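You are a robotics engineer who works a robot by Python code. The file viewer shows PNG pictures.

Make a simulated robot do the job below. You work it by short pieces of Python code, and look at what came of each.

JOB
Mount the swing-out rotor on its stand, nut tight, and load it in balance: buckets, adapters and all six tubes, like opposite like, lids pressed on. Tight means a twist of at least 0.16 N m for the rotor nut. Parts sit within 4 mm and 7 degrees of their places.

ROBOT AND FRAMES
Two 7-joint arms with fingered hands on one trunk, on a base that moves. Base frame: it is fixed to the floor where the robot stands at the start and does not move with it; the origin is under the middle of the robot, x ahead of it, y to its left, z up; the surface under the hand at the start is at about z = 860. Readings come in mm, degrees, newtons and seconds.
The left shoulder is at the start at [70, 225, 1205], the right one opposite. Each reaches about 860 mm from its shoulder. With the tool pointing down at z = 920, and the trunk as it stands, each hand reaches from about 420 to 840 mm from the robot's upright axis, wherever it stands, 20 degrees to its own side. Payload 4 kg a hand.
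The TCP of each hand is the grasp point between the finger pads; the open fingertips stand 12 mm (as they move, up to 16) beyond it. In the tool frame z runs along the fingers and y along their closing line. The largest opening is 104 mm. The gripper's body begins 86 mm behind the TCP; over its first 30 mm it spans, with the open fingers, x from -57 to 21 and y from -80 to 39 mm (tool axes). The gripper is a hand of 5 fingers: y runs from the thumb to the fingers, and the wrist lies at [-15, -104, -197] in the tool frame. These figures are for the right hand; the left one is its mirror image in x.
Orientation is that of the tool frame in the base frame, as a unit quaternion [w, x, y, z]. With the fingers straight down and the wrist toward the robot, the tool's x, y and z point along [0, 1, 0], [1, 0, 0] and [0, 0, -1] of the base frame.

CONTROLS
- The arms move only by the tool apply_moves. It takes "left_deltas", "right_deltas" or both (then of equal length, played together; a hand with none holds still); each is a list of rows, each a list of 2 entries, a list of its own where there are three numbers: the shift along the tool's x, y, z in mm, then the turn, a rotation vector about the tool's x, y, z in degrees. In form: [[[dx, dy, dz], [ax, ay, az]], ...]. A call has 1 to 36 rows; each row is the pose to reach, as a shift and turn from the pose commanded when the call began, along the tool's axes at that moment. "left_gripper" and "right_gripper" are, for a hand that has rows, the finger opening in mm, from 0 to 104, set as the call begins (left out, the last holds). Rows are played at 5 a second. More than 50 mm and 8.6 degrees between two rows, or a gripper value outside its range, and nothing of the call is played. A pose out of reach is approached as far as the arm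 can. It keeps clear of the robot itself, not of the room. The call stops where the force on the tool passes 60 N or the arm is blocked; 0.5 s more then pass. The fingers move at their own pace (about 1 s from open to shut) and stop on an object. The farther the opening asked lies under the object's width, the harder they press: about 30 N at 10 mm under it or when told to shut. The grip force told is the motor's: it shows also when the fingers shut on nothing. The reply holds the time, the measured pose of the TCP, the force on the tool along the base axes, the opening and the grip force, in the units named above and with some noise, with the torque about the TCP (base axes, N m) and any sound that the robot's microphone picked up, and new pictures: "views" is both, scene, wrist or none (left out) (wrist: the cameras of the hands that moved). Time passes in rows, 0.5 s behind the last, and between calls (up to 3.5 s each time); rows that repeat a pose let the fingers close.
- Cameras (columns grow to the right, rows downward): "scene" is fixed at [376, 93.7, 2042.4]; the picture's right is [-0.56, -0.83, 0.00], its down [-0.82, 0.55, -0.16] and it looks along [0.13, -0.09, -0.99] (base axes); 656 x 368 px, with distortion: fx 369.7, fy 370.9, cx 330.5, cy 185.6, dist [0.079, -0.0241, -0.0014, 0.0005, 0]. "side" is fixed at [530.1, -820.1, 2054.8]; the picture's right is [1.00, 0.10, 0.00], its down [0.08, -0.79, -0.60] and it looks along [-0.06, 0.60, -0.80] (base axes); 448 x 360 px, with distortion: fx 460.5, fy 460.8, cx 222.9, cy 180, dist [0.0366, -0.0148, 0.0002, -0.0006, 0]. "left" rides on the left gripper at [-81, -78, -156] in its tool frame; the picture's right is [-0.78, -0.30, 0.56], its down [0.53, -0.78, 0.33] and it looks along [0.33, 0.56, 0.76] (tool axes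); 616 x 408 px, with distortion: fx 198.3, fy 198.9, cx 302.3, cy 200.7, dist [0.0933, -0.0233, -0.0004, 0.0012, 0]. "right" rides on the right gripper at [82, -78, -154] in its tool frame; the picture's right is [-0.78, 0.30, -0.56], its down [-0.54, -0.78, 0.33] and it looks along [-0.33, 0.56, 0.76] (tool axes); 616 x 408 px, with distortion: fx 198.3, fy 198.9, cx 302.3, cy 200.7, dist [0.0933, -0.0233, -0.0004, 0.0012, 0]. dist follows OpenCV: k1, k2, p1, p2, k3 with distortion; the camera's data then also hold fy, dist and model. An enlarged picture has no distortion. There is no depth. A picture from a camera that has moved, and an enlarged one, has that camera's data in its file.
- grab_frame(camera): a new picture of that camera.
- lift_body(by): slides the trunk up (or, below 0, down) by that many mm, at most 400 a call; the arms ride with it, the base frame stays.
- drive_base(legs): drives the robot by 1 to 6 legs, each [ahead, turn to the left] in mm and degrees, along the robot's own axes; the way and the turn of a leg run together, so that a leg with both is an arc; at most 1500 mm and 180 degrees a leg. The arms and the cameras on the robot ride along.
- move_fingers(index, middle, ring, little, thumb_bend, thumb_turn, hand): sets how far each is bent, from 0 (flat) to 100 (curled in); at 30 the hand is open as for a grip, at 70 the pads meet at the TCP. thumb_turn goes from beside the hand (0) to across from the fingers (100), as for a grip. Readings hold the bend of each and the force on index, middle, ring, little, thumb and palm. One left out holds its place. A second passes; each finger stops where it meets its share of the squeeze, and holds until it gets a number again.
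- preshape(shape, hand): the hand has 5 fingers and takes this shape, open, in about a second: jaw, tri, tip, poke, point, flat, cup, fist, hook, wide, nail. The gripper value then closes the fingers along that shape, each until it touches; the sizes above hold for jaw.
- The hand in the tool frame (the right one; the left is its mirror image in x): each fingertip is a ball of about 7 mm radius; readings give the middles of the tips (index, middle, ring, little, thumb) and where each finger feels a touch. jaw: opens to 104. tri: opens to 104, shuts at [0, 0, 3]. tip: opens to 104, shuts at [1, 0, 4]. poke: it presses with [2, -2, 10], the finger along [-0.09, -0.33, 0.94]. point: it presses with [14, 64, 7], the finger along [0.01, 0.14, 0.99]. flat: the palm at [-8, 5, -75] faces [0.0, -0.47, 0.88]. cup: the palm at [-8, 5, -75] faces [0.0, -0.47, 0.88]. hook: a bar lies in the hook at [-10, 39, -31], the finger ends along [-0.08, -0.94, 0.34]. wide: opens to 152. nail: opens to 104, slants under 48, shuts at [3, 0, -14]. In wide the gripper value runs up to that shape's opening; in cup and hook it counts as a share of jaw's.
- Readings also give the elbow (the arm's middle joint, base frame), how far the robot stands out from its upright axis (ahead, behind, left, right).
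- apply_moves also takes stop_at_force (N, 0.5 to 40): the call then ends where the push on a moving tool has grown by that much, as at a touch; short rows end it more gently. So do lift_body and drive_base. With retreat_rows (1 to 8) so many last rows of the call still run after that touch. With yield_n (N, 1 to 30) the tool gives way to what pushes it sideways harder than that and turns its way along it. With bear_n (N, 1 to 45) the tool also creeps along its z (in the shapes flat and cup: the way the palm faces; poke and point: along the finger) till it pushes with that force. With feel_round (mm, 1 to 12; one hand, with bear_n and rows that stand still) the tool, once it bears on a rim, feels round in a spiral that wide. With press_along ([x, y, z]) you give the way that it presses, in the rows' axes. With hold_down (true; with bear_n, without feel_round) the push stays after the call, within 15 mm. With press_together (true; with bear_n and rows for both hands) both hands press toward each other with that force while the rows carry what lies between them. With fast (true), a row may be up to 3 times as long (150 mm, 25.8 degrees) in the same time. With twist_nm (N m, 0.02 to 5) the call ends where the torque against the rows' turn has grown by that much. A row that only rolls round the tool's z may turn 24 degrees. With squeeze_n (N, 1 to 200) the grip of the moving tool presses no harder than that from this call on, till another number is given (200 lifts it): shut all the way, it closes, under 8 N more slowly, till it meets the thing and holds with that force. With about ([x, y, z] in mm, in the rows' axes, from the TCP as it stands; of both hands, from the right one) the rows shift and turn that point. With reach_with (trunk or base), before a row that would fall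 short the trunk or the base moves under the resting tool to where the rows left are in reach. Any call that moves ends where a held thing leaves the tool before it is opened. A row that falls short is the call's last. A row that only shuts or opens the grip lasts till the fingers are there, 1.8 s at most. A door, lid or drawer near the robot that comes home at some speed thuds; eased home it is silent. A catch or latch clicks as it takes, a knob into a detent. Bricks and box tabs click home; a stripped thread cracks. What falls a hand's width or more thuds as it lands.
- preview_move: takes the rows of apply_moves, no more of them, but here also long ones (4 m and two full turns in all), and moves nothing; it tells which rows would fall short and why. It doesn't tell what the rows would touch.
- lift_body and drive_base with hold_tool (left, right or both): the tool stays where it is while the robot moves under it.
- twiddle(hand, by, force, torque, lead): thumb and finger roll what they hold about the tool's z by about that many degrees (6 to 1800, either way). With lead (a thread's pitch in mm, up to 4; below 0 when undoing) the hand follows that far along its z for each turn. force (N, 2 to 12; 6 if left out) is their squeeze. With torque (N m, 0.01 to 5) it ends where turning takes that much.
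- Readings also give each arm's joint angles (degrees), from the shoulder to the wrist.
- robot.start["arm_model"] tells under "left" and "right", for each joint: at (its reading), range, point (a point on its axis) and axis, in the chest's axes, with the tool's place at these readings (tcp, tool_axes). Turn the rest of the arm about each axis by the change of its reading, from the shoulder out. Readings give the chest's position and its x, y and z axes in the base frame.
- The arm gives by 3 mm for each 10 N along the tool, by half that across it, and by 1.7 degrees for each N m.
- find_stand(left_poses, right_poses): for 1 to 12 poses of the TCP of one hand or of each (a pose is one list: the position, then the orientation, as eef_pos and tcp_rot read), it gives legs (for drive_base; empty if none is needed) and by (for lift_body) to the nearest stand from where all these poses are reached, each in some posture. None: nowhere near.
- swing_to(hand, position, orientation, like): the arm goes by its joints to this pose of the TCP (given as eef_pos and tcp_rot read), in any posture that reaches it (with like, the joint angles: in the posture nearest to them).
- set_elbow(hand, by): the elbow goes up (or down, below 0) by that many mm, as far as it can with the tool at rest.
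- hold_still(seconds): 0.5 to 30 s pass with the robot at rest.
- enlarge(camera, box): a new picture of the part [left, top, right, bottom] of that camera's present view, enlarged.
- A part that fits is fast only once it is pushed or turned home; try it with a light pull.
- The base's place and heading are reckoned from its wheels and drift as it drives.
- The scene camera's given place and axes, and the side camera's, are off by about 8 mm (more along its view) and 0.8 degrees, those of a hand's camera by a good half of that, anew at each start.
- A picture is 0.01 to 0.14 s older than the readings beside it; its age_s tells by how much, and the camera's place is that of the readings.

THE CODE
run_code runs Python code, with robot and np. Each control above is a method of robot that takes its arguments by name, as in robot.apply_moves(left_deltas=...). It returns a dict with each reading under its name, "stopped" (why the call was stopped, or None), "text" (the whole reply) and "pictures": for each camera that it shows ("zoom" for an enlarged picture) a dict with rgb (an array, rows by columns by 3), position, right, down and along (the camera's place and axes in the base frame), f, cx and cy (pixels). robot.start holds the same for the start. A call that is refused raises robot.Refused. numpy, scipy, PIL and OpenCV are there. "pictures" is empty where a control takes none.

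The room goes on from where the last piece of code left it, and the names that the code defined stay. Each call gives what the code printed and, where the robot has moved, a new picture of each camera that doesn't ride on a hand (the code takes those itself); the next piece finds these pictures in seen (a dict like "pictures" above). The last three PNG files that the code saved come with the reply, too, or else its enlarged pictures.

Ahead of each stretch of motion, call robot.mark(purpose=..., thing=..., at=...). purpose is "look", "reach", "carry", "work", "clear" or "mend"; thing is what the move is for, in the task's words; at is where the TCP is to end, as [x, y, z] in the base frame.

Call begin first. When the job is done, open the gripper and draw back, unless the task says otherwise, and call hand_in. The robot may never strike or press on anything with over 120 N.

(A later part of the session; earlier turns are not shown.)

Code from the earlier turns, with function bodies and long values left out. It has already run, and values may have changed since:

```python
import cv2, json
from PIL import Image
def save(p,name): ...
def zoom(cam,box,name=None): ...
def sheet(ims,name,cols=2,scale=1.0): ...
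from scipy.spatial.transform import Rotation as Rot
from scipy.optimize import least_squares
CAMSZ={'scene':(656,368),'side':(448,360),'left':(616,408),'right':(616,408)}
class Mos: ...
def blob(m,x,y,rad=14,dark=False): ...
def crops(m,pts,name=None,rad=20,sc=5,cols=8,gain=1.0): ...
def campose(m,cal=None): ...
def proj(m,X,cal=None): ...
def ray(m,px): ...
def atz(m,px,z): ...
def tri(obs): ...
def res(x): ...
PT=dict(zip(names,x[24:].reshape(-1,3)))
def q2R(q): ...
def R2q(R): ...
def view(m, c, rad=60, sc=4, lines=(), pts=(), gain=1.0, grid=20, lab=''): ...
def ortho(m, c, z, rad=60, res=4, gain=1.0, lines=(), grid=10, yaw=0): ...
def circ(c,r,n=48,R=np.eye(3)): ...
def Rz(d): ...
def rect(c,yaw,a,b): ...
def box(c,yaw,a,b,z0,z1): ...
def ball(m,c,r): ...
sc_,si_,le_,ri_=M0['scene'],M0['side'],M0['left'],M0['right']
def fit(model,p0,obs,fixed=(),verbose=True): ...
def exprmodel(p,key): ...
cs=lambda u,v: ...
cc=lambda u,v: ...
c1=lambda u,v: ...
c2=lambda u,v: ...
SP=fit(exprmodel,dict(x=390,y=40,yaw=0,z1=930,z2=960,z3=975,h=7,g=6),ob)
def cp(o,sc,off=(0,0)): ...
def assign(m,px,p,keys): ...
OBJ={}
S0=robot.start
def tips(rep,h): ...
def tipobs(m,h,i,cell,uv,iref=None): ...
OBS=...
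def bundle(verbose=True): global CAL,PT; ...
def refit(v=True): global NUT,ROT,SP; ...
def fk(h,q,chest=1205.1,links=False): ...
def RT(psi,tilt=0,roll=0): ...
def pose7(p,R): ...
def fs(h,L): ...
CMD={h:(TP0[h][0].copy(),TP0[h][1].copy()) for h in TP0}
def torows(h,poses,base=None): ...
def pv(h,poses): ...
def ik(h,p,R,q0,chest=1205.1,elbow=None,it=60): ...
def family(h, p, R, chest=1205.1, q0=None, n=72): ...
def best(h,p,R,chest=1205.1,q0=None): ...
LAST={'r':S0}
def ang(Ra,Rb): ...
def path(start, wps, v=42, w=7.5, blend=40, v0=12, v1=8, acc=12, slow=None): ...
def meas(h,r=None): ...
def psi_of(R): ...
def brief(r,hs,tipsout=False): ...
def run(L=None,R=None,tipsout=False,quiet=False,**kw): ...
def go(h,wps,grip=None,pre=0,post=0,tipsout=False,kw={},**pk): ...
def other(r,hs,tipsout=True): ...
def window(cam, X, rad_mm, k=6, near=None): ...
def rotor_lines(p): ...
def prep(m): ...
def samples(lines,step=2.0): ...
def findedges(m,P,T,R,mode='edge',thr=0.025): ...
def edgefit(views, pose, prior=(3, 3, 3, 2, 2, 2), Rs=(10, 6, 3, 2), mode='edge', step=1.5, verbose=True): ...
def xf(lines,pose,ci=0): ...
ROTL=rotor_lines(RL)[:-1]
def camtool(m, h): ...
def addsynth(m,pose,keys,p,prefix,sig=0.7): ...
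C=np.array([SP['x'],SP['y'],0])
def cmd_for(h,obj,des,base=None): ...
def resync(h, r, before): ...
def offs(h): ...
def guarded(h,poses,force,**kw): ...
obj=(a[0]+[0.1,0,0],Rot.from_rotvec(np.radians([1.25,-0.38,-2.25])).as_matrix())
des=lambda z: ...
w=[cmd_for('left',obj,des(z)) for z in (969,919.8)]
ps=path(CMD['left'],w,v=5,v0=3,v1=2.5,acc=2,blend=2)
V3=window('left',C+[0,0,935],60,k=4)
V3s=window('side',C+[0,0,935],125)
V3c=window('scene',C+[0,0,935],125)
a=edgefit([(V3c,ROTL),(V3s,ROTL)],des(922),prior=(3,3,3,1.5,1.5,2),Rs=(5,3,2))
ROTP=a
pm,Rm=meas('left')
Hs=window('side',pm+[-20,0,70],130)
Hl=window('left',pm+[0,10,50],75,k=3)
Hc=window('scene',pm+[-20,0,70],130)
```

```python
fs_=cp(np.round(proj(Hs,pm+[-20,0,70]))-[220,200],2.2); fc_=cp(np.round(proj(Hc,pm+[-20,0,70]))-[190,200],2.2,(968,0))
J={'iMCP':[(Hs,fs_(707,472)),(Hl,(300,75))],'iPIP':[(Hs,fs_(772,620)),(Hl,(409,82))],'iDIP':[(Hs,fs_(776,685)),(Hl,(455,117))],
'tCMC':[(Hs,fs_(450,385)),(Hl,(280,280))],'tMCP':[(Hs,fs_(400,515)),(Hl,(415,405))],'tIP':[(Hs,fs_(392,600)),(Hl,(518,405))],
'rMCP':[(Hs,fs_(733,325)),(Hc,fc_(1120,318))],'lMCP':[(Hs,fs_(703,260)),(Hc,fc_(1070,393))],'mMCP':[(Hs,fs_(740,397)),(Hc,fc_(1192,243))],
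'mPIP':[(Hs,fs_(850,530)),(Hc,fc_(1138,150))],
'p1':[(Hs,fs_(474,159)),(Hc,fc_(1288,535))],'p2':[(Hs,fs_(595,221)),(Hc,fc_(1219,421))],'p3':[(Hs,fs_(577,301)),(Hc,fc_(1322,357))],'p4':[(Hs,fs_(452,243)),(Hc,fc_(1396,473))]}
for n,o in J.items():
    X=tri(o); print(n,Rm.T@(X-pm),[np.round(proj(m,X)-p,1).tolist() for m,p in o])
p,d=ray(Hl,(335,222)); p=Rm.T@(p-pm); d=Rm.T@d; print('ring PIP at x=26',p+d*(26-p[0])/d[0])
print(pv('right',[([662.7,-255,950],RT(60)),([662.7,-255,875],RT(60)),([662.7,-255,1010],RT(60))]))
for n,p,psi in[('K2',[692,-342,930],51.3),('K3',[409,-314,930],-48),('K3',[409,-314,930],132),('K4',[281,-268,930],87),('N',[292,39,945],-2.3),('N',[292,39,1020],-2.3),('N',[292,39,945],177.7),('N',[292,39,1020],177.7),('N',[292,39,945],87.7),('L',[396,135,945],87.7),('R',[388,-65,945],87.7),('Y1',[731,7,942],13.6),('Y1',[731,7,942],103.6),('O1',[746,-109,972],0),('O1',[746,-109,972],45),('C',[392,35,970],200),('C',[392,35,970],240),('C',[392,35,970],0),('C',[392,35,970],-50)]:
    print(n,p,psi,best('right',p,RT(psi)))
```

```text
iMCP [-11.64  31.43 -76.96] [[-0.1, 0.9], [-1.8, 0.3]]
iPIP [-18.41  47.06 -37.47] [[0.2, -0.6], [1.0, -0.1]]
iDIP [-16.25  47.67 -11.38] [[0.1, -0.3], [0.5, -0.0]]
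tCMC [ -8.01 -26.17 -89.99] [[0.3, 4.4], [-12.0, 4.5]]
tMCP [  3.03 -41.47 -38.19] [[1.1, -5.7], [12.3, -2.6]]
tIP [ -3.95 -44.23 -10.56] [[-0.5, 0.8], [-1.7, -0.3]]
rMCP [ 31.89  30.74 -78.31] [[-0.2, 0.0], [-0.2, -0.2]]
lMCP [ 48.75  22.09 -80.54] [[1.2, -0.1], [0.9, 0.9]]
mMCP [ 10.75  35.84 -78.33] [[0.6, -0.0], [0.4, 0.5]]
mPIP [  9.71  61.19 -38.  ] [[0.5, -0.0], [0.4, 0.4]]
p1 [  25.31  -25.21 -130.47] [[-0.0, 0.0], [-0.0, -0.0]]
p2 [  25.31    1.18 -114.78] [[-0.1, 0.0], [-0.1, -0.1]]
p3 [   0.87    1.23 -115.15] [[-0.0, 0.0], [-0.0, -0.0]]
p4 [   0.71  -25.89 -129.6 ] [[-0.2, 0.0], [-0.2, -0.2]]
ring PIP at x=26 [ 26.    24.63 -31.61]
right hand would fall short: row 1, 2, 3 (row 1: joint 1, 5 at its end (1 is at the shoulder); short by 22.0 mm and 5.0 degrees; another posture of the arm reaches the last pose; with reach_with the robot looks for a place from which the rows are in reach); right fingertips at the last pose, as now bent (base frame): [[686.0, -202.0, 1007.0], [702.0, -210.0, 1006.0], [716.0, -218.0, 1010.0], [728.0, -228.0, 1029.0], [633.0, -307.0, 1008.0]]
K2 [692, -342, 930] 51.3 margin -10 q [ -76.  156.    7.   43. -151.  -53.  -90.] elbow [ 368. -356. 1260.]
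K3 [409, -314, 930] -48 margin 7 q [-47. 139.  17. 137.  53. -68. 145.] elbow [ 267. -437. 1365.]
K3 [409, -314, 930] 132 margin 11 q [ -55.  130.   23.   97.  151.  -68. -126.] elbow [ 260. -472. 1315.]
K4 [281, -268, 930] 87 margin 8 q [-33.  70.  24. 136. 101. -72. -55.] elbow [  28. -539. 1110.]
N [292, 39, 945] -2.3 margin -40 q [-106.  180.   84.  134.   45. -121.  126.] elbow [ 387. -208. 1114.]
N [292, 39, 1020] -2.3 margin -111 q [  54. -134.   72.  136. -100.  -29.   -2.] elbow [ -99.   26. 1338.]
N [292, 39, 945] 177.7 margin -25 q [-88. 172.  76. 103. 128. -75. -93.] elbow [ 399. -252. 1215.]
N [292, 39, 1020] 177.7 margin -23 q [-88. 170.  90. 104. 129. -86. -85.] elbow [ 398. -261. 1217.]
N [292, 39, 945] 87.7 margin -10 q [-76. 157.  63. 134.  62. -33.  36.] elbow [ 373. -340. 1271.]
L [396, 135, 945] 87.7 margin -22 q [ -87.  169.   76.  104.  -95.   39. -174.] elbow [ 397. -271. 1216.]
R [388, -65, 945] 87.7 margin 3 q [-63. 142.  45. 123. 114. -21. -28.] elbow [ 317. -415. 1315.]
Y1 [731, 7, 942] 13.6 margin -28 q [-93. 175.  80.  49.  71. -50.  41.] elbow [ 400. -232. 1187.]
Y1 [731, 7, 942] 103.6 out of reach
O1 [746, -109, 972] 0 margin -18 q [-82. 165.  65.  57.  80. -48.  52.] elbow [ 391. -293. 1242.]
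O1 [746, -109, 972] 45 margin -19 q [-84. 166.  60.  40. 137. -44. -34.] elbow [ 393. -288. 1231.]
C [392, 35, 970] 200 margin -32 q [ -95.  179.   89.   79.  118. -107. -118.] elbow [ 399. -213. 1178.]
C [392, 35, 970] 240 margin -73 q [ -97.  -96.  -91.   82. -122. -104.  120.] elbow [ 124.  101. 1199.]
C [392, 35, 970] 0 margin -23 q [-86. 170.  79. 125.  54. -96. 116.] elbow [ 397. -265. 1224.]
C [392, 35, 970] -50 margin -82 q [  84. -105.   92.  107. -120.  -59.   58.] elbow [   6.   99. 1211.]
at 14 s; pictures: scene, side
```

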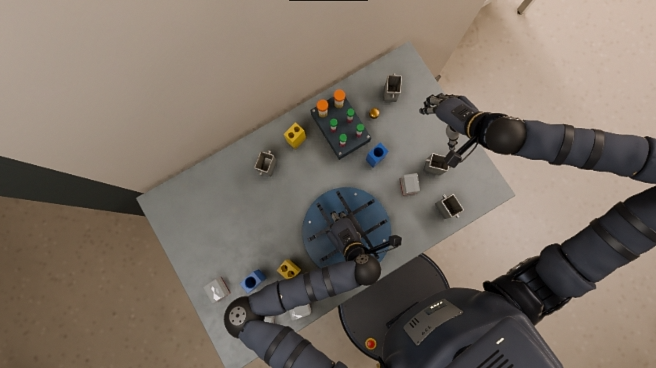

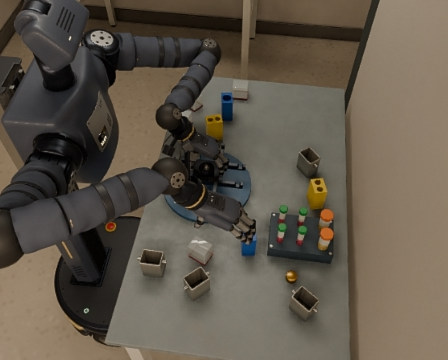

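```python
QS=[55,40,-40,80,50,-70,10]
def bestE(h,p,R,chest=1205.1,q0=QS,zmin=1060):
    f=[t for t in family(h,p,R,chest,q0,n=60) if t[2][2]>zmin and abs(t[2][1])>250]
    if not f: return None
    return max(f,key=lambda t:t[0])
def show(n,h,p,psi,chest=1205.1):
    q0=list(QS); q0[6]=10+(-psi if h=='right' else psi)*0.7
    b=bestE(h,p,RT(psi),chest,q0); print(n,h,p,psi,'none' if b is None else 'margin %.0f q %s elbow %s'%(b[0],b[1].round(0),b[2].round(0)))
for n,p,psi in[('nut',[663,-255,875],60),('nut',[663,-255,960],60),('K2',[692,-342,930],51.3),('K3',[409,-314,930],-48),('K3',[409,-314,930],132),('K4',[281,-268,930],87),('N',[292,39,945],-2.3),('N',[292,39,1020],-2.3),('N',[292,39,945],177.7),('N',[292,39,1020],177.7),('N',[292,39,945],87.7),('L',[396,135,945],87.7),('R',[388,-65,945],87.7),('Y1',[731,7,942],13.6),('O1',[746,-109,972],0),('O1',[746,-109,972],45),('C',[392,35,970],150),('C',[392,35,970],200),('C',[392,35,970],240),('C',[392,35,970],0),('C',[392,35,970],-50)]:
    show(n,'right',p,psi)
for n,p,psi in[('K1',[707,132,930],37.9),('K1',[707,132,1020],37.9),('F',[492,31,945],-2.3),('F',[492,31,1030],-2.3),('N',[292,39,945],-2.3),('N',[292,39,1020],-2.3),('N',[292,39,945],-182.3),('N',[292,39,945],-92.3)]:
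    show(n,'left',p,psi)
```

```text
nut right [663, -255, 875] 60 margin 54 q [ 71.  39. -77.  56. 107. -57. -55.] elbow [ 324. -418. 1120.]
nut right [663, -255, 960] 60 margin 53 q [ 81.  42. -82.  61. 110. -62. -48.] elbow [ 324. -433. 1167.]
K2 right [692, -342, 930] 51.3 margin 41 q [ 81.  41. -88.  43. 119. -61. -59.] elbow [ 330. -425. 1166.]
K3 right [409, -314, 930] -48 margin 7 q [  45.   66.  -59.  137.   35. -108.  106.] elbow [ 183. -520. 1108.]
K3 right [409, -314, 930] 132 margin 32 q [  97.   65. -113.   97.  128.  -83. -109.] elbow [ 225. -517. 1217.]
K4 right [281, -268, 930] 87 margin 8 q [ -18.  124.  -20.  136.  154.  -24. -100.] elbow [ 143. -504. 1367.]
N right [292, 39, 945] -2.3 none
N right [292, 39, 1020] -2.3 none
N right [292, 39, 945] 177.7 margin 32 q [ 85.   9. -96. 103. 121. -82. -89.] elbow [ 397. -259. 1175.]
N right [292, 39, 1020] 177.7 margin 31 q [ 97.   9. -95. 104. 133. -82. -88.] elbow [ 396. -260. 1243.]
N right [292, 39, 945] 87.7 margin 10 q [ 64.  29. -80. 134.  63. -67.  13.] elbow [ 339. -367. 1077.]
L right [396, 135, 945] 87.7 margin 36 q [ 78.  13. -89. 104.  77. -54.   3.] elbow [ 389. -280. 1140.]
R right [388, -65, 945] 87.7 margin 21 q [ 53.  44. -59. 123.  81. -71. -19.] elbow [ 274. -443. 1064.]
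Y1 right [731, 7, 942] 13.6 none
O1 right [746, -109, 972] 0 margin 41 q [ 85.  18. -88.  57.  60. -61.  47.] elbow [ 390. -305. 1181.]
O1 right [746, -109, 972] 45 margin 38 q [  92.   16. -107.   40.  122.  -48.  -30.] elbow [ 393. -296. 1212.]
C right [392, 35, 970] 150 margin 38 q [ 90.  16. -96.  91. 126. -76. -82.] elbow [ 392. -297. 1202.]
C right [392, 35, 970] 200 none
C right [392, 35, 970] 240 none
C right [392, 35, 970] 0 margin 19 q [  94.   10. -101.  125.   54.  -96.  116.] elbow [ 397. -265. 1226.]
C right [392, 35, 970] -50 none
K1 left [707, 132, 930] 37.9 margin 37 q [  89.   14. -103.   62.   57.  -77.   94.] elbow [ 394.  288. 1193.]
K1 left [707, 132, 1020] 37.9 margin 35 q [ 103.   14. -112.   64.   72.  -78.   92.] elbow [ 389.  285. 1269.]
F left [492, 31, 945] -2.3 margin 27 q [ 81.  28. -92. 117.  43. -87.  89.] elbow [ 367.  360. 1155.]
F left [492, 31, 1030] -2.3 margin 26 q [ 104.   27. -100.  118.   62.  -81.   93.] elbow [ 365.  356. 1274.]
N left [292, 39, 945] -2.3 margin -4 q [ 102.    9. -115.  148.   52.  -96.  141.] elbow [ 394.  257. 1264.]
N left [292, 39, 1020] -2.3 margin -6 q [110.  14. -99. 150.  70. -97. 134.] elbow [ 375.  286. 1316.]
N left [292, 39, 945] -182.3 margin 32 q [ 102.   17. -114.  112.  132.  -72. -105.] elbow [ 385.  306. 1262.]
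N left [292, 39, 945] -92.3 margin 5 q [ 121.   30. -138.  139.   69.  -14.   22.] elbow [ 328.  379. 1343.]
at 14 s; pictures: none, as the robot has not moved
```

```python
robot.mark(purpose='clear',thing='rotor',at=[655,250,1040])
p0=CMD['left'][0]
r=go('left',[(p0+[0,0,85],RT(-2.2)),([655,250,1040],RT(20))],grip=100,pre=1,blend=40,v0=10,v1=10)
qa=np.array(LAST['r']['right_joint angles'])
tp=np.array([650,-255,1040.]); b=bestE('right',tp,RT(60),q0=[81,42,-82,61,110,-62,-48]); print(b)
for qb in [b[1],ik('right',tp,RT(60),[70,50,-60,70,90,-70,-40])[0]]:
    print(qb)
    for t in np.linspace(0,1,9):
        X,Rt,P,A=fk('right',qa+t*(qb-qa),links=True); print('  ',X.round(0),'z-axis',Rt[:,2].round(2),'psi %.0f'%psi_of(Rt),'elbow',P[3].round(0),'wrist',P[5].round(0))
```

```text
t 18.9 stopped: None chest [0.8, -0.8, 1204.4] ["left joints allow a turn about the tool's z of: [120.0, -100.0]"]
  left [ 653.8  250.1 1038.9] dp [-1.2  0.1 -1.1] psi 19.7 dR [ 0.   0.  -0.3] F [-1.0, -0.1, 0.4] M [-0.04, -0.01, -0.03] w 97.8 g 0.1 ff [0.0, 0.0, 0.1, 0.0, 0.1, 0.1] q [87.6, 43.3, -80.8, 89.9, 54.5, -82.1, 66.1] elb [321.5, 436.0, 1197.2]
(np.float64(49.0029144293386), array([ 91.79,  45.44, -87.07,  66.64, 113.87, -66.  , -43.15]), array([ 315.4 , -446.05, 1213.96]))
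[ 91.79  45.44 -87.07  66.64 113.87 -66.   -43.15]
   [ 477. -283. 1149.] z-axis [-0.  0. -1.] psi 0 elbow [ 132. -488. 1396.] wrist [ 373. -298. 1347.]
   [ 484. -372. 1160.] z-axis [ 0.04  0.07 -1.  ] psi -6 elbow [  89. -520. 1352.] wrist [ 371. -391. 1353.]
   [ 483. -433. 1140.] z-axis [ 0.04  0.17 -0.98] psi -7 elbow [  69. -543. 1296.] wrist [ 369. -470. 1329.]
   [ 491. -458. 1101.] z-axis [ 0.03  0.27 -0.96] psi -3 elbow [  75. -554. 1238.] wrist [ 380. -520. 1285.]
   [ 513. -445. 1057.] z-axis [-0.01  0.34 -0.94] psi 5 elbow [ 106. -553. 1189.] wrist [ 412. -536. 1235.]
   [ 546. -404. 1025.] z-axis [-0.06  0.36 -0.93] psi 16 elbow [ 155. -541. 1158.] wrist [ 462. -518. 1198.]
   [ 582. -349. 1010.] z-axis [-0.09  0.31 -0.95] psi 30 elbow [ 213. -518. 1152.] wrist [ 519. -475. 1184.]
   [ 617. -295. 1015.] z-axis [-0.08  0.18 -0.98] psi 46 elbow [ 270. -486. 1171.] wrist [ 571. -416. 1198.]
   [ 650. -255. 1040.] z-axis [ 0. -0. -1.] psi 60 elbow [ 315. -446. 1214.] wrist [ 611. -353. 1237.]
[ 76.7   42.03 -58.35  66.63  95.07 -77.73 -39.97]
   [ 477. -283. 1149.] z-axis [-0.  0. -1.] psi 0 elbow [ 132. -488. 1396.] wrist [ 373. -298. 1347.]
   [ 489. -371. 1168.] z-axis [ 0.06  0.04 -1.  ] psi -5 elbow [  93. -521. 1350.] wrist [ 372. -385. 1359.]
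   [ 490. -437. 1157.] z-axis [ 0.08  0.1  -0.99] psi -6 elbow [  75. -544. 1293.] wrist [ 370. -460. 1344.]
   [ 497. -473. 1122.] z-axis [ 0.06  0.17 -0.98] psi -4 elbow [  80. -554. 1234.] wrist [ 379. -514. 1308.]
   [ 516. -473. 1080.] z-axis [ 0.03  0.23 -0.97] psi 3 elbow [ 108. -552. 1181.] wrist [ 407. -538. 1264.]
   [ 547. -441. 1043.] z-axis [-0.02  0.25 -0.97] psi 14 elbow [ 153. -539. 1142.] wrist [ 452. -530. 1225.]
   [ 584. -387. 1022.] z-axis [-0.05  0.22 -0.97] psi 28 elbow [ 210. -513. 1124.] wrist [ 509. -492. 1205.]
   [ 620. -321. 1022.] z-axis [-0.05  0.14 -0.99] psi 44 elbow [ 269. -478. 1129.] wrist [ 565. -430. 1209.]
   [ 650. -255. 1040.] z-axis [ 0. -0. -1.] psi 60 elbow [ 322. -433. 1156.] wrist [ 611. -353. 1237.]
at 19 s; pictures: scene, side
```

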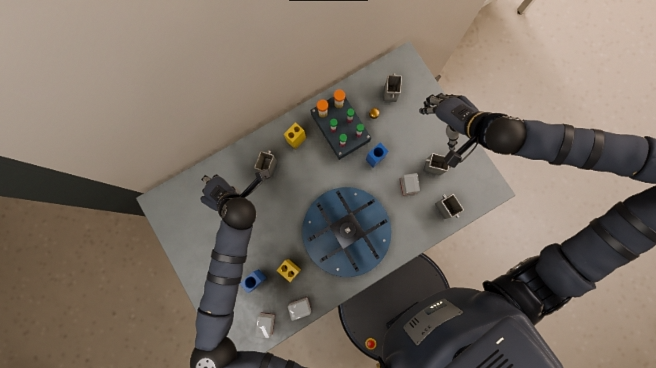

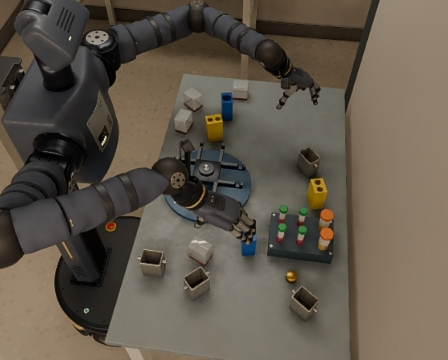

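```python
robot.mark(purpose='reach',thing='rotor nut',at=[663,-255,876])
other(robot.preshape(shape='tri',hand='right'),['right'],False)
tp=np.array([658,-256,1035.])
r=robot.swing_to(hand='right',position=tp.tolist(),orientation=R2q(RT(62)),like=[84,44,-72,66,105,-70,-42])
CMD['right']=(tp,RT(62)); other(r,['right'])
# clearance model of the hand (capsules, right hand; mirrored for the left)
def handcaps(h,w):
    t=w/2+7
    cs=[((11,31,-77),(10,max(28+w*.27,20),-37),11),((10,28+w*.27,-37),(9,t+3+(80-w)*.12,-11),10),((9,t+3+(80-w)*.12,-11),(8.5,t,4),8),
        ((-11,36,-78),(-10,36+w*.27,-38),11),((-10,36+w*.27,-38),(-9,t+5+(80-w)*.14,-12),10),((-9,t+5+(80-w)*.14,-12),(-9,t,4),8),
        ((-31,30,-78),(-27,22,-33),11),((-27,22,-33),(-25,-5,-42),10),((-48,22,-80),(-42,16,-42),10),((-42,16,-42),(-37,-8,-52),9),
        ((5,-25,-90),(0,-22-w*.28,-45),19),((0,-22-w*.28,-40),(0,-t-2,-11),11),((0,-t-2,-11),(0,-t,3),8),
        ((5,22,-88),(-42,16,-90),17),((0,-35,-120),(-35,-35,-120),22),((-15,-50,-130),(-15,-104,-197),45),((82,-78,-160),(82,-80,-165),30)]
    s=np.array([1 if h=='right' else -1,1,1]); out=[]
    for i,(a,b,r) in enumerate(cs):
        for f in np.linspace(0,1,6): out.append(np.r_[(np.array(a)*(1-f)+np.array(b)*f)*s,r,i])
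    return np.array(out)
ZT=860.0
def world():
    W={}
    for n,o in OBJ.items():
        if n[0]=='K': W[n]=(o['x'],o['y'],o['yaw'],28.8,21.8,o['zt']-75,o['zt']); W[n+'pin']=(o['x'],o['y'],o['yaw'],39.5,4.8,o['zt']-20.3,o['zt']-10.7)
        elif n[0] in 'YB': W[n]=(o['x'],o['y'],o['yaw'],25.5,18.5,o['zt']-88,o['zt'])
        elif n[0]=='L': W[n]=(o['x'],o['y'],o['yaw'],28.8,21.8,o['zt']-58,o['zt'])
        elif n[0] in 'GO': r=11.3 if n[0]=='G' else 17.4; W[n]=(o['x'],o['y'],None,r,r,o['zt']-115,o['zt'])
    W['rack']=(685.6,-136.3,-2.3,87.5,60,ZT,905); W['table']=(520,30,-2.3,310,520,800,ZT); W['wall']=(940,30,-2.3,100,1000,0,2500)
    c,R=ROTP; y=np.degrees(np.arctan2(R[1,0],R[0,0]))
    for i,(dx,dy,a,b) in enumerate([(0,35,116,5),(0,-35,116,5),(35,0,5,116),(-35,0,5,116),(0,0,40,40)]):
        q=c+Rz(y)@[dx,dy,0]; W['rotor%d'%i]=(q[0],q[1],y,a,b,c[2],c[2]+19.2)
    W['hub']=(c[0],c[1],None,24,24,c[2],c[2]+32); W['nut']=(NUT[0],NUT[1],None,16,16,NUT[2]-20,NUT[2])
    return W
def sdf(o,P):
    x,y,yaw,a,b,z0,z1=o; d=P-[x,y,(z0+z1)/2]
    if yaw is None: q=np.stack([np.linalg.norm(d[:,:2],axis=1)-a,abs(d[:,2])-(z1-z0)/2],1)
    else: q=abs(d@Rz(yaw))-[a,b,(z1-z0)/2]
    return np.linalg.norm(np.maximum(q,0),axis=1)+np.minimum(q.max(1),0)
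def clear(h,poses,w,skip=(),held=None,top=4):
    H=handcaps(h,w); W=world(); out={}
    if held is not None: H=np.vstack([H,held])
    for p,R in poses:
        P=np.asarray(p)+H[:,:3]@R.T
        for n,o in W.items():
            if n.replace('pin','') in skip or n in skip or (n[:5]=='rotor' and 'rotor' in skip): continue
            d=sdf(o,P)-H[:,3]; i=d.argmin()
            if n not in out or d[i]<out[n][0]: out[n]=(round(float(d[i]),1),int(H[i,4]))
    return sorted(out.items(),key=lambda t:t[1][0])[:top]
for psi in (40,50,62,75,90): print(psi,clear('right',[([NUT[0],NUT[1],z],RT(psi)) for z in(876,900,930,960)],52,skip=['nut']))
```

```text
t 19.9 stopped: None chest [0.6, -0.8, 1204.4] []
  right [ 477.2 -281.7 1148.9] dp [-0.1  0.6 -0.2] psi -0.0 dR [ 0.06 -0.06  0.  ] F [0.1, -0.9, 0.4] M [0.02, 0.02, -0.01] w 102.2 g 0.1 ff [0.0, 0.0, 0.0, 0.0, 0.0, 0.1] q [-12.9, 125.8, 25.2, 122.7, 94.6, -53.2, 53.9] elb [134.5, -488.8, 1394.3]
t 23.6 stopped: None chest [0.4, -0.4, 1210.3] []
  right [ 658.5 -255.3 1035.4] dp [0.5 0.7 0.4] psi 61.9 dR [ 0.    0.   -0.13] F [0.1, -0.1, 0.6] M [-0.01, -0.01, -0.06] w 102.2 g 0.0 ff [0.0, 0.0, 0.1, 0.0, 0.0, 0.1] q [82.8, 42.3, -71.5, 62.6, 104.6, -72.7, -45.4] elb [324.2, -430.2, 1183.5]
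  tips [[8.1, 57.4, 3.4], [-9.2, 59.3, 4.0], [-24.5, -7.4, -56.4], [-35.2, -8.8, -60.1], [0.1, -59.9, 1.9]] [31.0, 30.0, 95.0, 96.0, 30.0, 97.0]
40 [('table', (4.0, 2)), ('K2', (9.2, 9)), ('rack', (14.4, 0)), ('K2pin', (20.8, 9))]
50 [('table', (4.0, 2)), ('rack', (10.9, 0)), ('K2', (12.8, 9)), ('K2pin', (20.0, 10))]
62 [('table', (4.0, 2)), ('rack', (8.3, 0)), ('K2pin', (12.7, 10)), ('K2', (19.5, 9))]
75 [('table', (4.0, 2)), ('rack', (4.9, 3)), ('K2pin', (6.2, 10)), ('K2', (14.3, 10))]
90 [('rack', (1.6, 4)), ('K2pin', (2.6, 10)), ('table', (4.0, 2)), ('K2', (6.1, 10))]
at 24 s; pictures: scene, side
```

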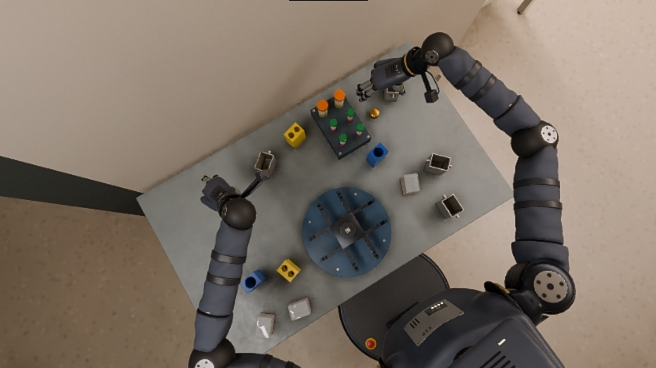

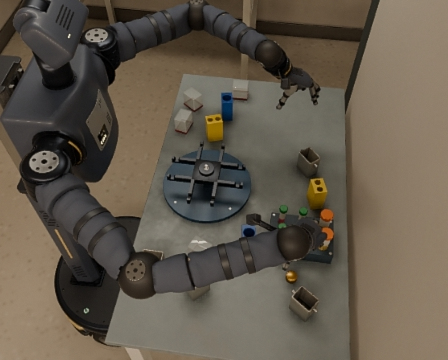

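```python
def screwobs(cam,names=('S1','S2','S3','S4','R1','R2','R3','R4'),k=6):
    # small enlargements round each screw; returns one pseudo-view with the found centres
    class V: pass
    v=V(); v.cam=cam; v.f=1200.; v.cx=v.cy=0.; out={}; ims=[]
    pic=robot.grab_frame(camera=cam)['pictures'][cam]; v.pos=np.array(pic['position']); R=np.array([pic['right'],pic['down'],pic['along']]); u,_,vt=np.linalg.svd(R); v.R=u@vt
    v.read={a:b for a,b in LAST['r'].items() if a not in('pictures','text')}; v.cmd={h:(CMD[h][0].copy(),CMD[h][1].copy()) for h in CMD}
    Rc,pc=campose(v); W,H=CAMSZ[cam]
    for n in names:
        q=Rc@(PT[n]-pc)
        if q[2]<50 or abs(q[0]/q[2])>1.3 or abs(q[1]/q[2])>0.88: continue
        m=window(cam,PT[n],6,k=k); p=proj(m,PT[n])
        el=proj(m,circ(PT[n],3.5)); area=cv2.contourArea(el.astype(np.float32)); rad=int(np.abs(el-p).max()+12)
        x0,y0=np.round(p).astype(int)
        if x0-rad<3 or y0-rad<3 or x0+rad>m.rgb.shape[1]-4 or y0+rad>m.rgb.shape[0]-4: continue
        g=m.rgb[y0-rad:y0+rad+1,x0-rad:x0+rad+1,0].astype(float); bg=np.percentile(g,40); fg=np.median(g[rad-2:rad+3,rad-2:rad+3])
        if fg<bg*1.5+10: continue
        bw=(g>bg+0.45*(fg-bg)).astype(np.uint8); nl,lab=cv2.connectedComponents(bw); mk=(lab==lab[rad,rad])&(bw>0)
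        if not 0.8<mk.sum()/area<1.35: continue
        yy,xx=np.nonzero(mk); c=np.array([xx.mean()+x0-rad,yy.mean()+y0-rad])
        out[n]=(c-[m.cx,m.cy])/m.f*v.f; ims+=crops(m,[(n,c)],rad=25,sc=3)
    v.obs=out; v.ims=ims
    print(cam,{n:((p-proj(v,PT[n]))/v.f*np.linalg.norm(PT[n]-pc)).round(1).tolist() for n,p in out.items()})
    return v
def addview(v,sig=0.8):
    for n,p in v.obs.items(): OBS.append((v,n,p,sig))
vr=screwobs('right'); vl=screwobs('left')
addview(vr); addview(vl); sheet(vr.ims+vl.ims,'a.png',cols=8)
VS=(0.06,0.4); bundle(); refit(False); print(NUT)
```

```text
right {'S1': [2.3, 0.4], 'S2': [2.9, 1.5], 'R1': [1.6, 0.6], 'R2': [1.4, 0.5], 'R4': [0.9, 0.5]}
left {}
scene [0.49 0.43 0.48] [-4.2  -7.96 -4.66]
side [0.51 0.22 0.17] [ 2.33 -1.88  2.11]
left [0.2  0.09 0.04] [ 2.31 -0.43 -6.43]
right [-0.23  0.19 -0.01] [ 6.66 -3.73  3.77]
view adj [('left', [-0.0, -0.07, 0.01, -0.27, 0.02, -0.26]), ('right', [0.0, 0.0, 0.03, 0.16, -0.32, 0.13]), ('left', [0.0, 0.07, -0.02, 0.23, -0.08, 0.27]), ('right', [-0.01, -0.01, -0.04, -0.27, 0.07, -0.08])]
S1 [474.12 -52.71 874.78] [0.33 0.37 0.87]
S2 [480.6  117.31 874.74] [0.35 0.45 0.88]
R1 [605.92 -81.09 906.29] [0.37 0.31 0.81]
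R4 [ 765.77 -191.49  906.29] [0.6  0.39 0.83]
Y2a [421.17 235.89 948.16] [0.42 0.6  0.8 ]
rotL,wo,zt [820.48 426.36 878.44] [0.75 0.87 0.94]
chi2 84.39511468408045 164
known mm [('le', [0.5, 0.4]), ('le', [1.2, -0.4]), ('le', [-0.4, 0.4]), ('ri', [-0.1, 0.6]), ('ri', [-0.1, -0.2]), ('ri', [1.5, -0.7]), ('si', [0.2, 0.2]), ('si', [-0.0, -0.6]), ('si', [0.2, -0.9]), ('sc', [0.3, 0.7]), ('sc', [0.6, -0.3])]
[ 663.33 -255.25  879.49]
at 24 s; pictures: a.png
```

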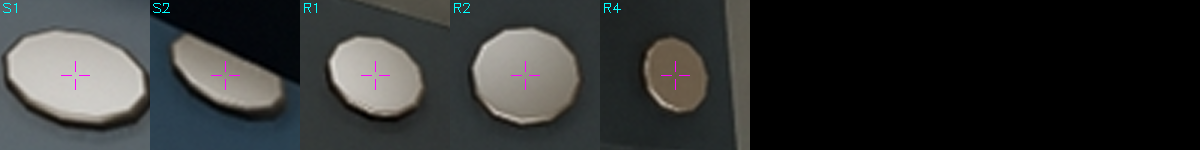

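```python
OBS=[o for o in OBS if not(o[0] is vr and o[1]=='S2')]; bundle(False); refit(False); ZT=859.7
Rn=RT(52); pn=np.array([NUT[0],NUT[1],0])-Rn[:,1]*0.8
r=go('right',[(pn+[0,0,950],Rn),(pn+[0,0,875.7],Rn)],grip=50,v=34,v0=10,v1=4,acc=9,blend=30,tipsout=True)
m=window('right',NUT,45,k=6); T=tips(r,'right')
sheet([view(m,NUT-[0,0,8],(260,240),1.6,gain=1.3,lines=[circ(NUT-[0,0,2],15.3),circ(NUT-[0,0,20],15.5)]+[(ball(m,t,7),1) for t in T[[0,1,4]]],grid=50)],'a.png',cols=1)
```

```text
t 25.6 stopped: None chest [-0.4, -0.3, 1210.0] ["right joints allow a turn about the tool's z of: [160.0, -40.0]"]
  right [ 661.8 -254.6  875. ] dp [-1.05  1.35 -0.7 ] psi 52.2 dR [-0.25 -0.03  0.19] F [-0.6, 0.6, -0.4] M [-0.05, -0.01, 0.01] w 49.7 g 0.1 ff [0.0, 0.0, 0.0, 0.0, 0.0, 0.0] q [67.8, 41.2, -74.1, 61.7, 98.9, -53.3, -42.6] elb [310.8, -427.0, 1115.1]
  tips [[8.7, 31.8, 3.8], [-8.0, 31.7, 4.3], [-24.4, -6.7, -54.9], [-35.1, -8.1, -62.5], [0.1, -33.2, 2.4]] [51.0, 51.0, 95.0, 97.0, 50.0, 100.0]
at 26 s; pictures: scene, side, a.png
```

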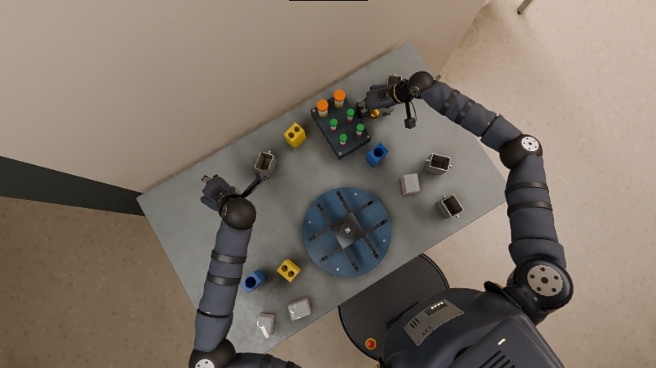

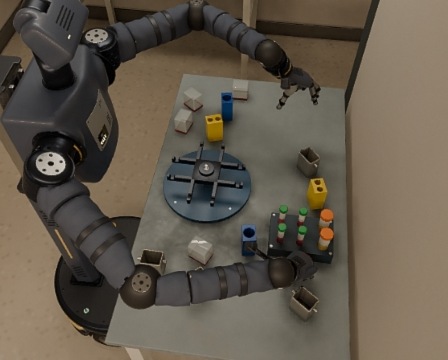

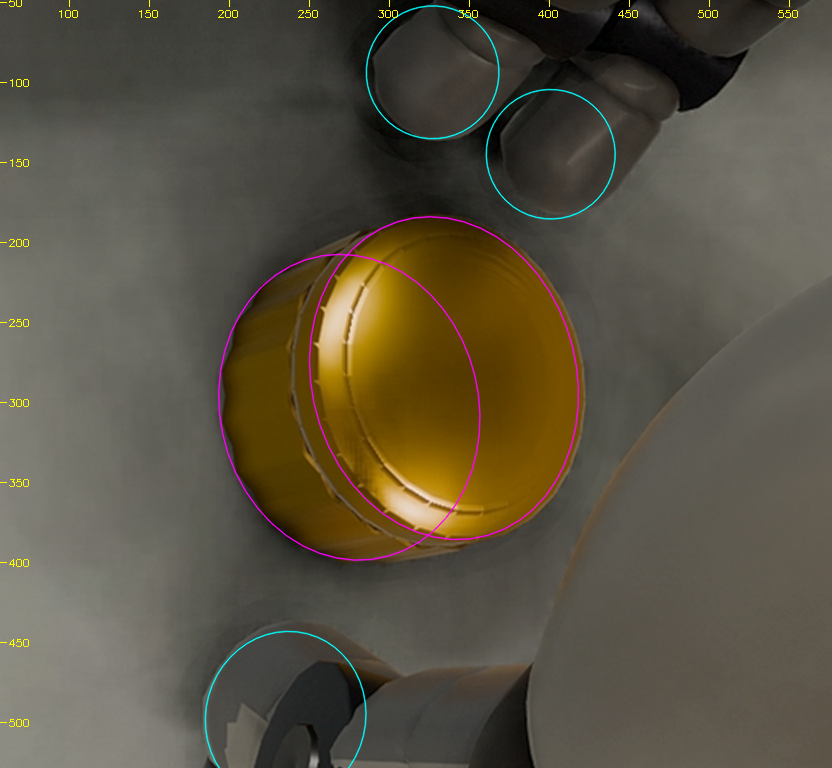

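```python
r=run(R=[CMD['right']],right_gripper=10,squeeze_n=16,tipsout=True)
C=np.array([392.3,35.7,0]); p0=CMD['right'][0]
def nutpath(psi):
    Re=RT(psi); pe=C-Re[:,1]*0.8
    return path(CMD['right'],[(p0+[0,0,85],RT(52)),([570,-200,1015],RT(85)),(pe+[0,0,1015],Re),(pe+[0,0,990],Re)],v=40,v0=8,v1=5,acc=10,blend=[40,60,20])
for psi in(170,190,205):
    ps=nutpath(psi); print(psi,len(ps),clear('right',ps[2:],31,skip=['nut'],held=np.array([[0,0,4,17,99]])),pv('right',ps)[:300])
```

```text
t 26.9 stopped: None chest [-0.4, -0.2, 1210.0] ['left_mean force: [-0.02, 0.09, 0.01]', 'right_mean force: [0.15, 0.14, 0.0]', 'right_touch: [[6.9, 12.6, 4.6], [-7.2, 14.2, 4.4], -, -, [0.6, -15.3, 2.6]]', "right joints allow a turn about the tool's z of: [160.0, -40.0]"]
  right [ 661.6 -254.8  875.1] dp [-1.25  1.15 -0.6 ] psi 52.2 dR [-0.25 -0.03  0.19] F [0.6, 0.4, 0.2] M [0.0, 0.01, 0.0] w 24.5 g 15.8 ff [7.5, 6.4, 0.0, 0.1, 14.3, 0.0] q [67.8, 41.3, -74.1, 61.7, 98.9, -53.3, -42.6] elb [310.8, -427.0, 1115.1]
  tips [[9.4, 17.1, 4.5], [-8.9, 18.1, 3.3], [-25.2, -6.8, -60.2], [-35.8, -7.8, -65.7], [0.0, -20.4, 3.0]] [62.0, 62.0, 98.0, 99.0, 59.0, 100.0]
170 22 [('hub', (15.7, 99)), ('G2', (18.5, 1)), ('rotor4', (28.5, 99)), ('G4', (31.2, 4))] every row is in reach; right fingertips at the last pose, as now bent (base frame): [[375.0, 30.0, 986.0], [377.0, 48.0, 986.0], [404.0, 59.0, 1050.0], [407.0, 70.0, 1056.0], [414.0, 32.0, 987.0]]
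190 24 [('hub', (15.7, 99)), ('G2', (17.7, 1)), ('rotor4', (28.5, 99)), ('G4', (30.5, 4))] every row is in reach; right fingertips at the last pose, as now bent (base frame): [[378.0, 24.0, 986.0], [374.0, 42.0, 986.0], [396.0, 62.0, 1050.0], [395.0, 73.0, 1056.0], [414.0, 39.0, 987.0]]
205 26 [('hub', (15.7, 99)), ('G2', (17.7, 1)), ('rotor4', (28.5, 99)), ('G4', (30.5, 4))] every row is in reach; right fingertips at the last pose, as now bent (base frame): [[381.0, 21.0, 986.0], [373.0, 37.0, 986.0], [389.0, 62.0, 1050.0], [385.0, 72.0, 1056.0], [412.0, 45.0, 987.0]]
at 27 s; pictures: scene, side
```

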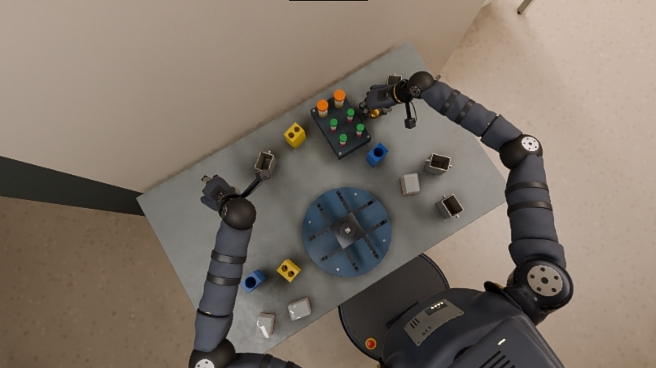

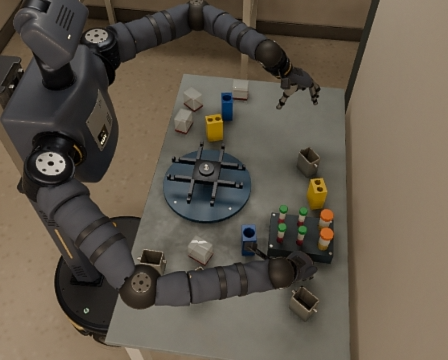

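```python
robot.mark(purpose='carry',thing='rotor nut',at=[392,36,975])
ps=nutpath(190); r=run(R=ps+[ps[-1]],tipsout=True)
pm,Rm=meas('right'); nb=pm+Rm[:,1]*0.8-[0,0,15.5]
Vh=window('right',C+[0,0,975],45,k=6); Vs=window('side',C+[0,0,970],40); vr=screwobs('right',('S1','S2','S3','S4'))
NL=[circ([0,0,17.8],15.3),circ([0,0,0],15.5)]
ln=xf(NL,(nb,np.eye(3)))+[(circ(C+[0,0,965.3],4.3),1),(circ(C+[0,0,953],23.5),1)]
sheet([view(Vh,C+[0,0,975],(240,240),1.5,gain=1.6,lines=ln,grid=50),view(Vs,C+[0,0,972],(80,80),4.5,gain=1.6,lines=ln,grid=20)],'a.png')
```

```text
t 32.3 stopped: None chest [0.6, -1.1, 1212.2] ['right_touch: [[6.5, 12.9, 4.2], [-7.0, 13.9, 3.5], -, -, [-1.3, -15.6, 2.9]]', "right joints allow a turn about the tool's z of: [260.0, -80.0]"]
  right [393.5  34.6 988.9] dp [ 0.41 -1.24 -1.1 ] psi -170.2 dR [ 0.15  0.18 -0.18] F [0.1, 0.9, -1.9] M [-0.01, 0.0, 0.05] w 23.3 g 16.1 ff [8.0, 8.0, 0.1, 0.0, 13.9, 0.0] q [86.1, 4.1, -89.6, 80.1, 120.9, -103.6, -109.8] elb [400.6, -229.2, 1190.8]
  tips [[8.0, 17.3, 4.3], [-8.9, 18.1, 3.3], [-25.2, -3.9, -66.3], [-37.0, -6.2, -70.9], [-0.1, -21.0, 3.2]] [62.0, 62.0, 100.0, 100.0, 59.0, 100.0]
right {'S1': [1.7, -0.7], 'S2': [1.6, -1.0], 'S4': [0.9, -0.6]}
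at 32 s; pictures: scene, side, a.png
```

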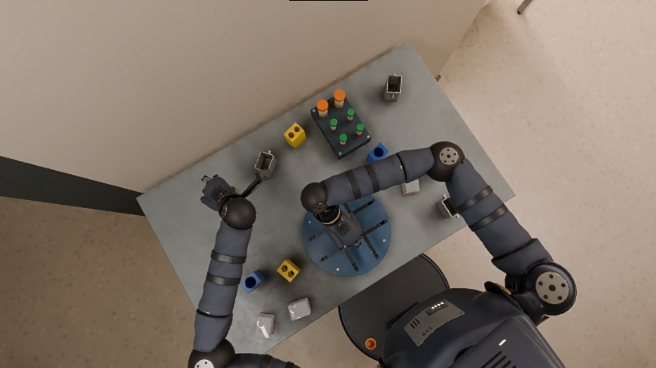

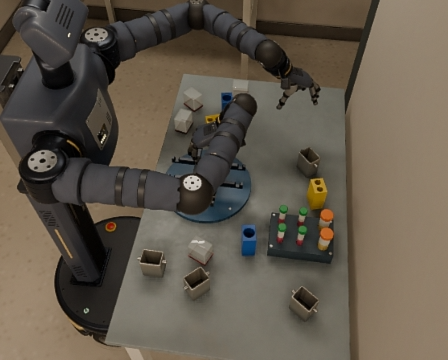

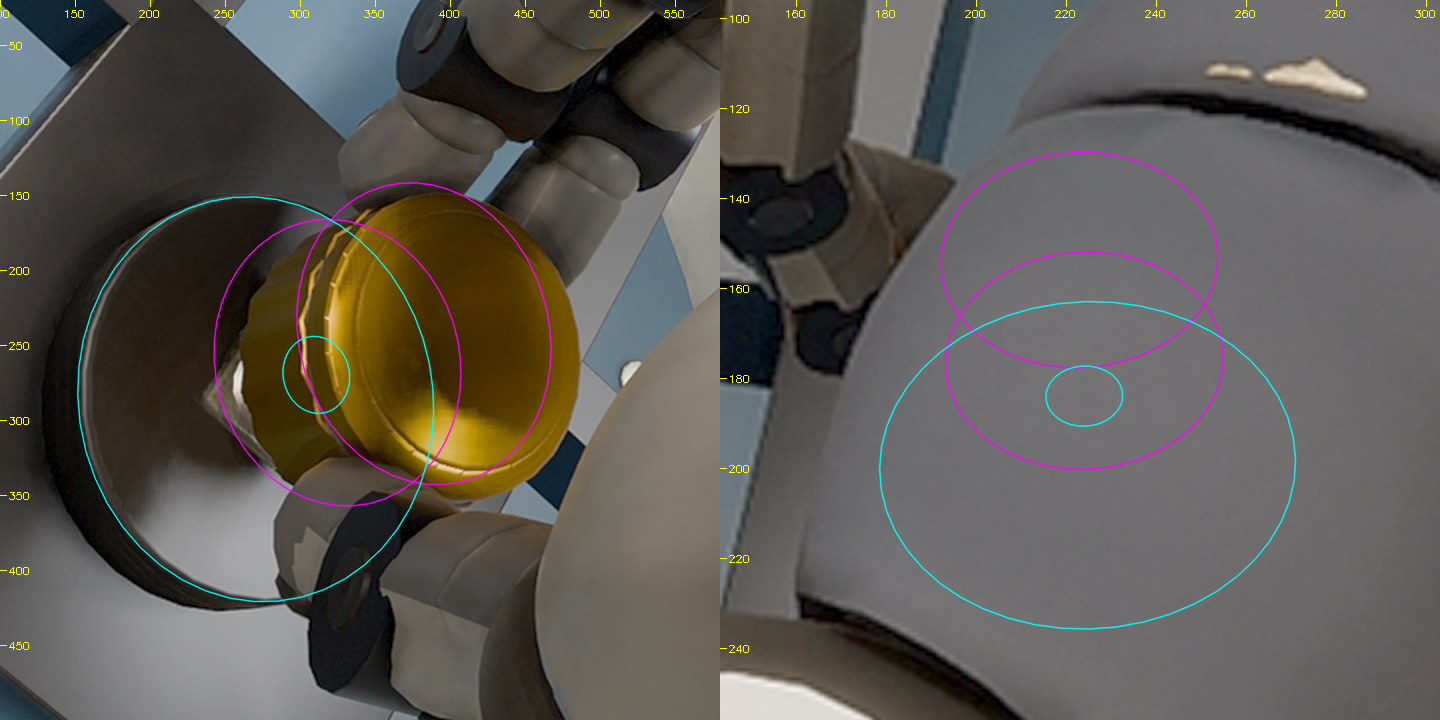

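```python
N0=m; addview(vr); bundle(); refit(False)
def register(m,v):
    m.adj=v.adj.copy()
register(Vh,vr)
sheet([view(N0,(310,290),(135,135),3,gain=1.6,grid=20),view(Vh,(375,250),(135,135),3,gain=1.6,grid=20)],'a.png')
print(N0.cx,N0.cy,N0.f,Vh.cx,Vh.cy,Vh.f)
for mm in (ri_,N0,Vh):
    rd=getattr(mm,'read',S0); p,R=meas('right',rd); print(R.T@(mm.pos-p),np.degrees(Rot.from_matrix(mm.R@R@(ri_.R@meas('right',S0)[1]).T).as_rotvec()))
```

```text
scene [0.52 0.42 0.47] [-4.33 -8.37 -4.69]
side [0.5  0.23 0.15] [ 2.39 -1.62  2.3 ]
left [0.21 0.09 0.02] [ 2.32 -0.48 -6.67]
right [-0.18  0.19 -0.03] [ 6.32 -3.84  3.44]
view adj [('left', [-0.01, -0.07, 0.01, -0.25, 0.02, -0.26]), ('right', [0.02, 0.01, 0.02, 0.21, -0.49, 0.22]), ('left', [0.0, 0.06, -0.02, 0.21, -0.08, 0.28]), ('right', [-0.01, -0.0, -0.04, -0.21, 0.23, 0.01]), ('right', [0.02, 0.02, 0.02, 0.23, -0.06, -0.17])]
S1 [473.9  -52.66 875.06] [0.26 0.28 0.83]
S2 [480.38 117.35 875.08] [0.31 0.41 0.83]
R1 [605.67 -81.08 906.46] [0.31 0.27 0.79]
R4 [ 765.43 -191.55  906.46] [0.53 0.36 0.81]
Y2a [421.01 235.91 948.33] [0.39 0.57 0.77]
rotL,wo,zt [820.24 426.21 878.67] [0.72 0.86 0.91]
chi2 86.22999909815391 168
known mm [('le', [0.5, 0.4]), ('le', [1.3, -0.3]), ('le', [-0.4, 0.3]), ('ri', [-0.1, 0.6]), ('ri', [-0.0, -0.2]), ('ri', [1.7, -0.9]), ('si', [0.3, 0.3]), ('si', [0.1, -0.5]), ('si', [0.3, -0.8]), ('sc', [0.2, 0.6]), ('sc', [0.5, -0.3])]
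358.0839682539683 27.521825396825395 1197.95 420.47332832456794 -9.21036814425244 1199.25
[  83.62  -78.08 -155.59] [0. 0. 0.]
[  81.54  -77.95 -154.82] [-0.2   0.04  0.  ]
[  80.55  -77.83 -155.65] [-0.31  0.12 -0.12]
at 32 s; pictures: a.png
```

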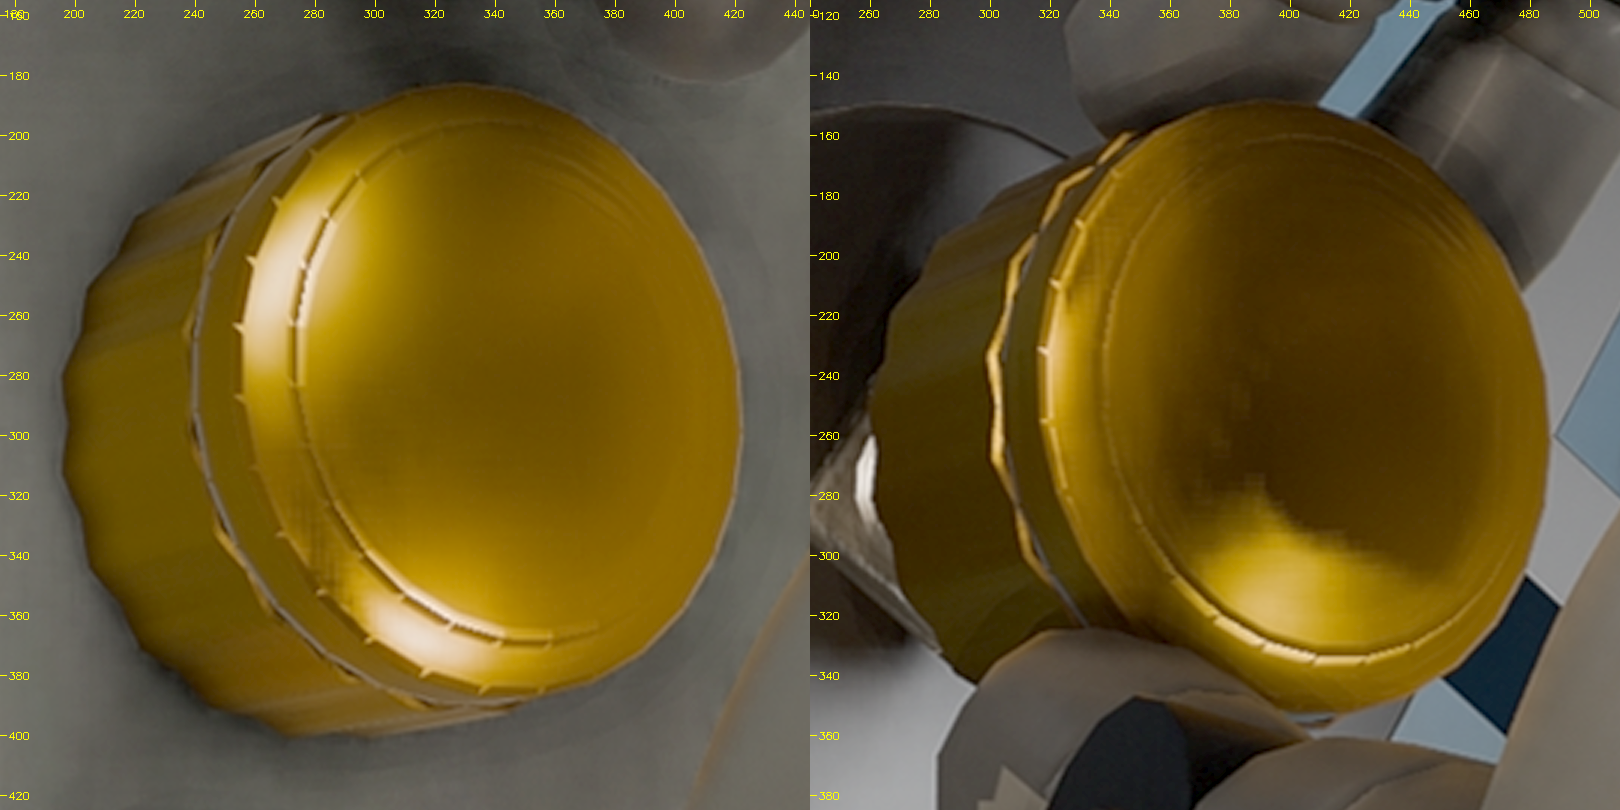

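```python
def camT(m): 
    R,p=campose(m); return p,R.T
def tocam(m,pose): p,R=camT(m); return R.T@(pose[0]-p),R.T@pose[1]
def fromcam(m,pose): p,R=camT(m); return p+R@pose[0],R@pose[1]
def arc(c,r,a0,a1,n=24): 
    t=np.radians(np.linspace(a0,a1,n+1)); return np.asarray(c,float)+np.stack([r*np.cos(t),r*np.sin(t),0*t],-1)
f1=cp((175,155),3); pts=[(463,83),(600,120),(700,240),(741,420),(700,585),(545,691),(430,675),(322,593),(243,400),(252,262),(316,153)]
Q=np.array([atz(N0,f1(*p),NUT[2]-1.8) for p in pts]); s=least_squares(lambda x:np.linalg.norm(Q[:,:2]-x[:2],axis=1)-x[2],[*NUT[:2],15]); print(s.x,s.fun,NUT)
nb0=(np.array([s.x[0],s.x[1],NUT[2]-20]),np.eye(3)); nc=tocam(N0,nb0)
nw=fromcam(Vh,nc); nw=(nw[0]+camT(Vh)[1]@np.array([1.7,2.5,0])/1199*190,nw[1]); print('nut bottom',nw[0],nw[1][:,2])
Vw=window('right',C+[0,0,940],100,k=4); register(Vw,vr)
b=edgefit([(Vw,ROTL)],ROTP,prior=(3,3,1,.3,.3,2),Rs=(8,5,3,2)); print(b[0],np.degrees(Rot.from_matrix(b[1]).as_rotvec()),SP['x'],SP['y'],SP['z1'],SP['z3'])
print('cmd',CMD['right'][0])
```

```text
[ 663.56 -255.44   15.4 ] [-0.02  0.35  0.02 -0.28 -0.03  0.05  0.1   0.1  -0.07 -0.02 -0.2 ] [ 663.02 -255.23  879.64]
nut bottom [392.7   37.21 974.05] [0.01 0.   1.  ]
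fit d [ 0.03  0.1  -0.01  0.03 -0.05 -0.08] ['right 600/669 in, med 0.39']
[392.32  36.02 921.27] [ 0.    0.03 -2.4 ] 392.14668081554515 35.514748942642576 921.406415760444 965.4576443735882
cmd [393.09  35.84 990.  ]
at 32 s; pictures: 219_zoom.png, 220_zoom.png, 221_zoom.png
```

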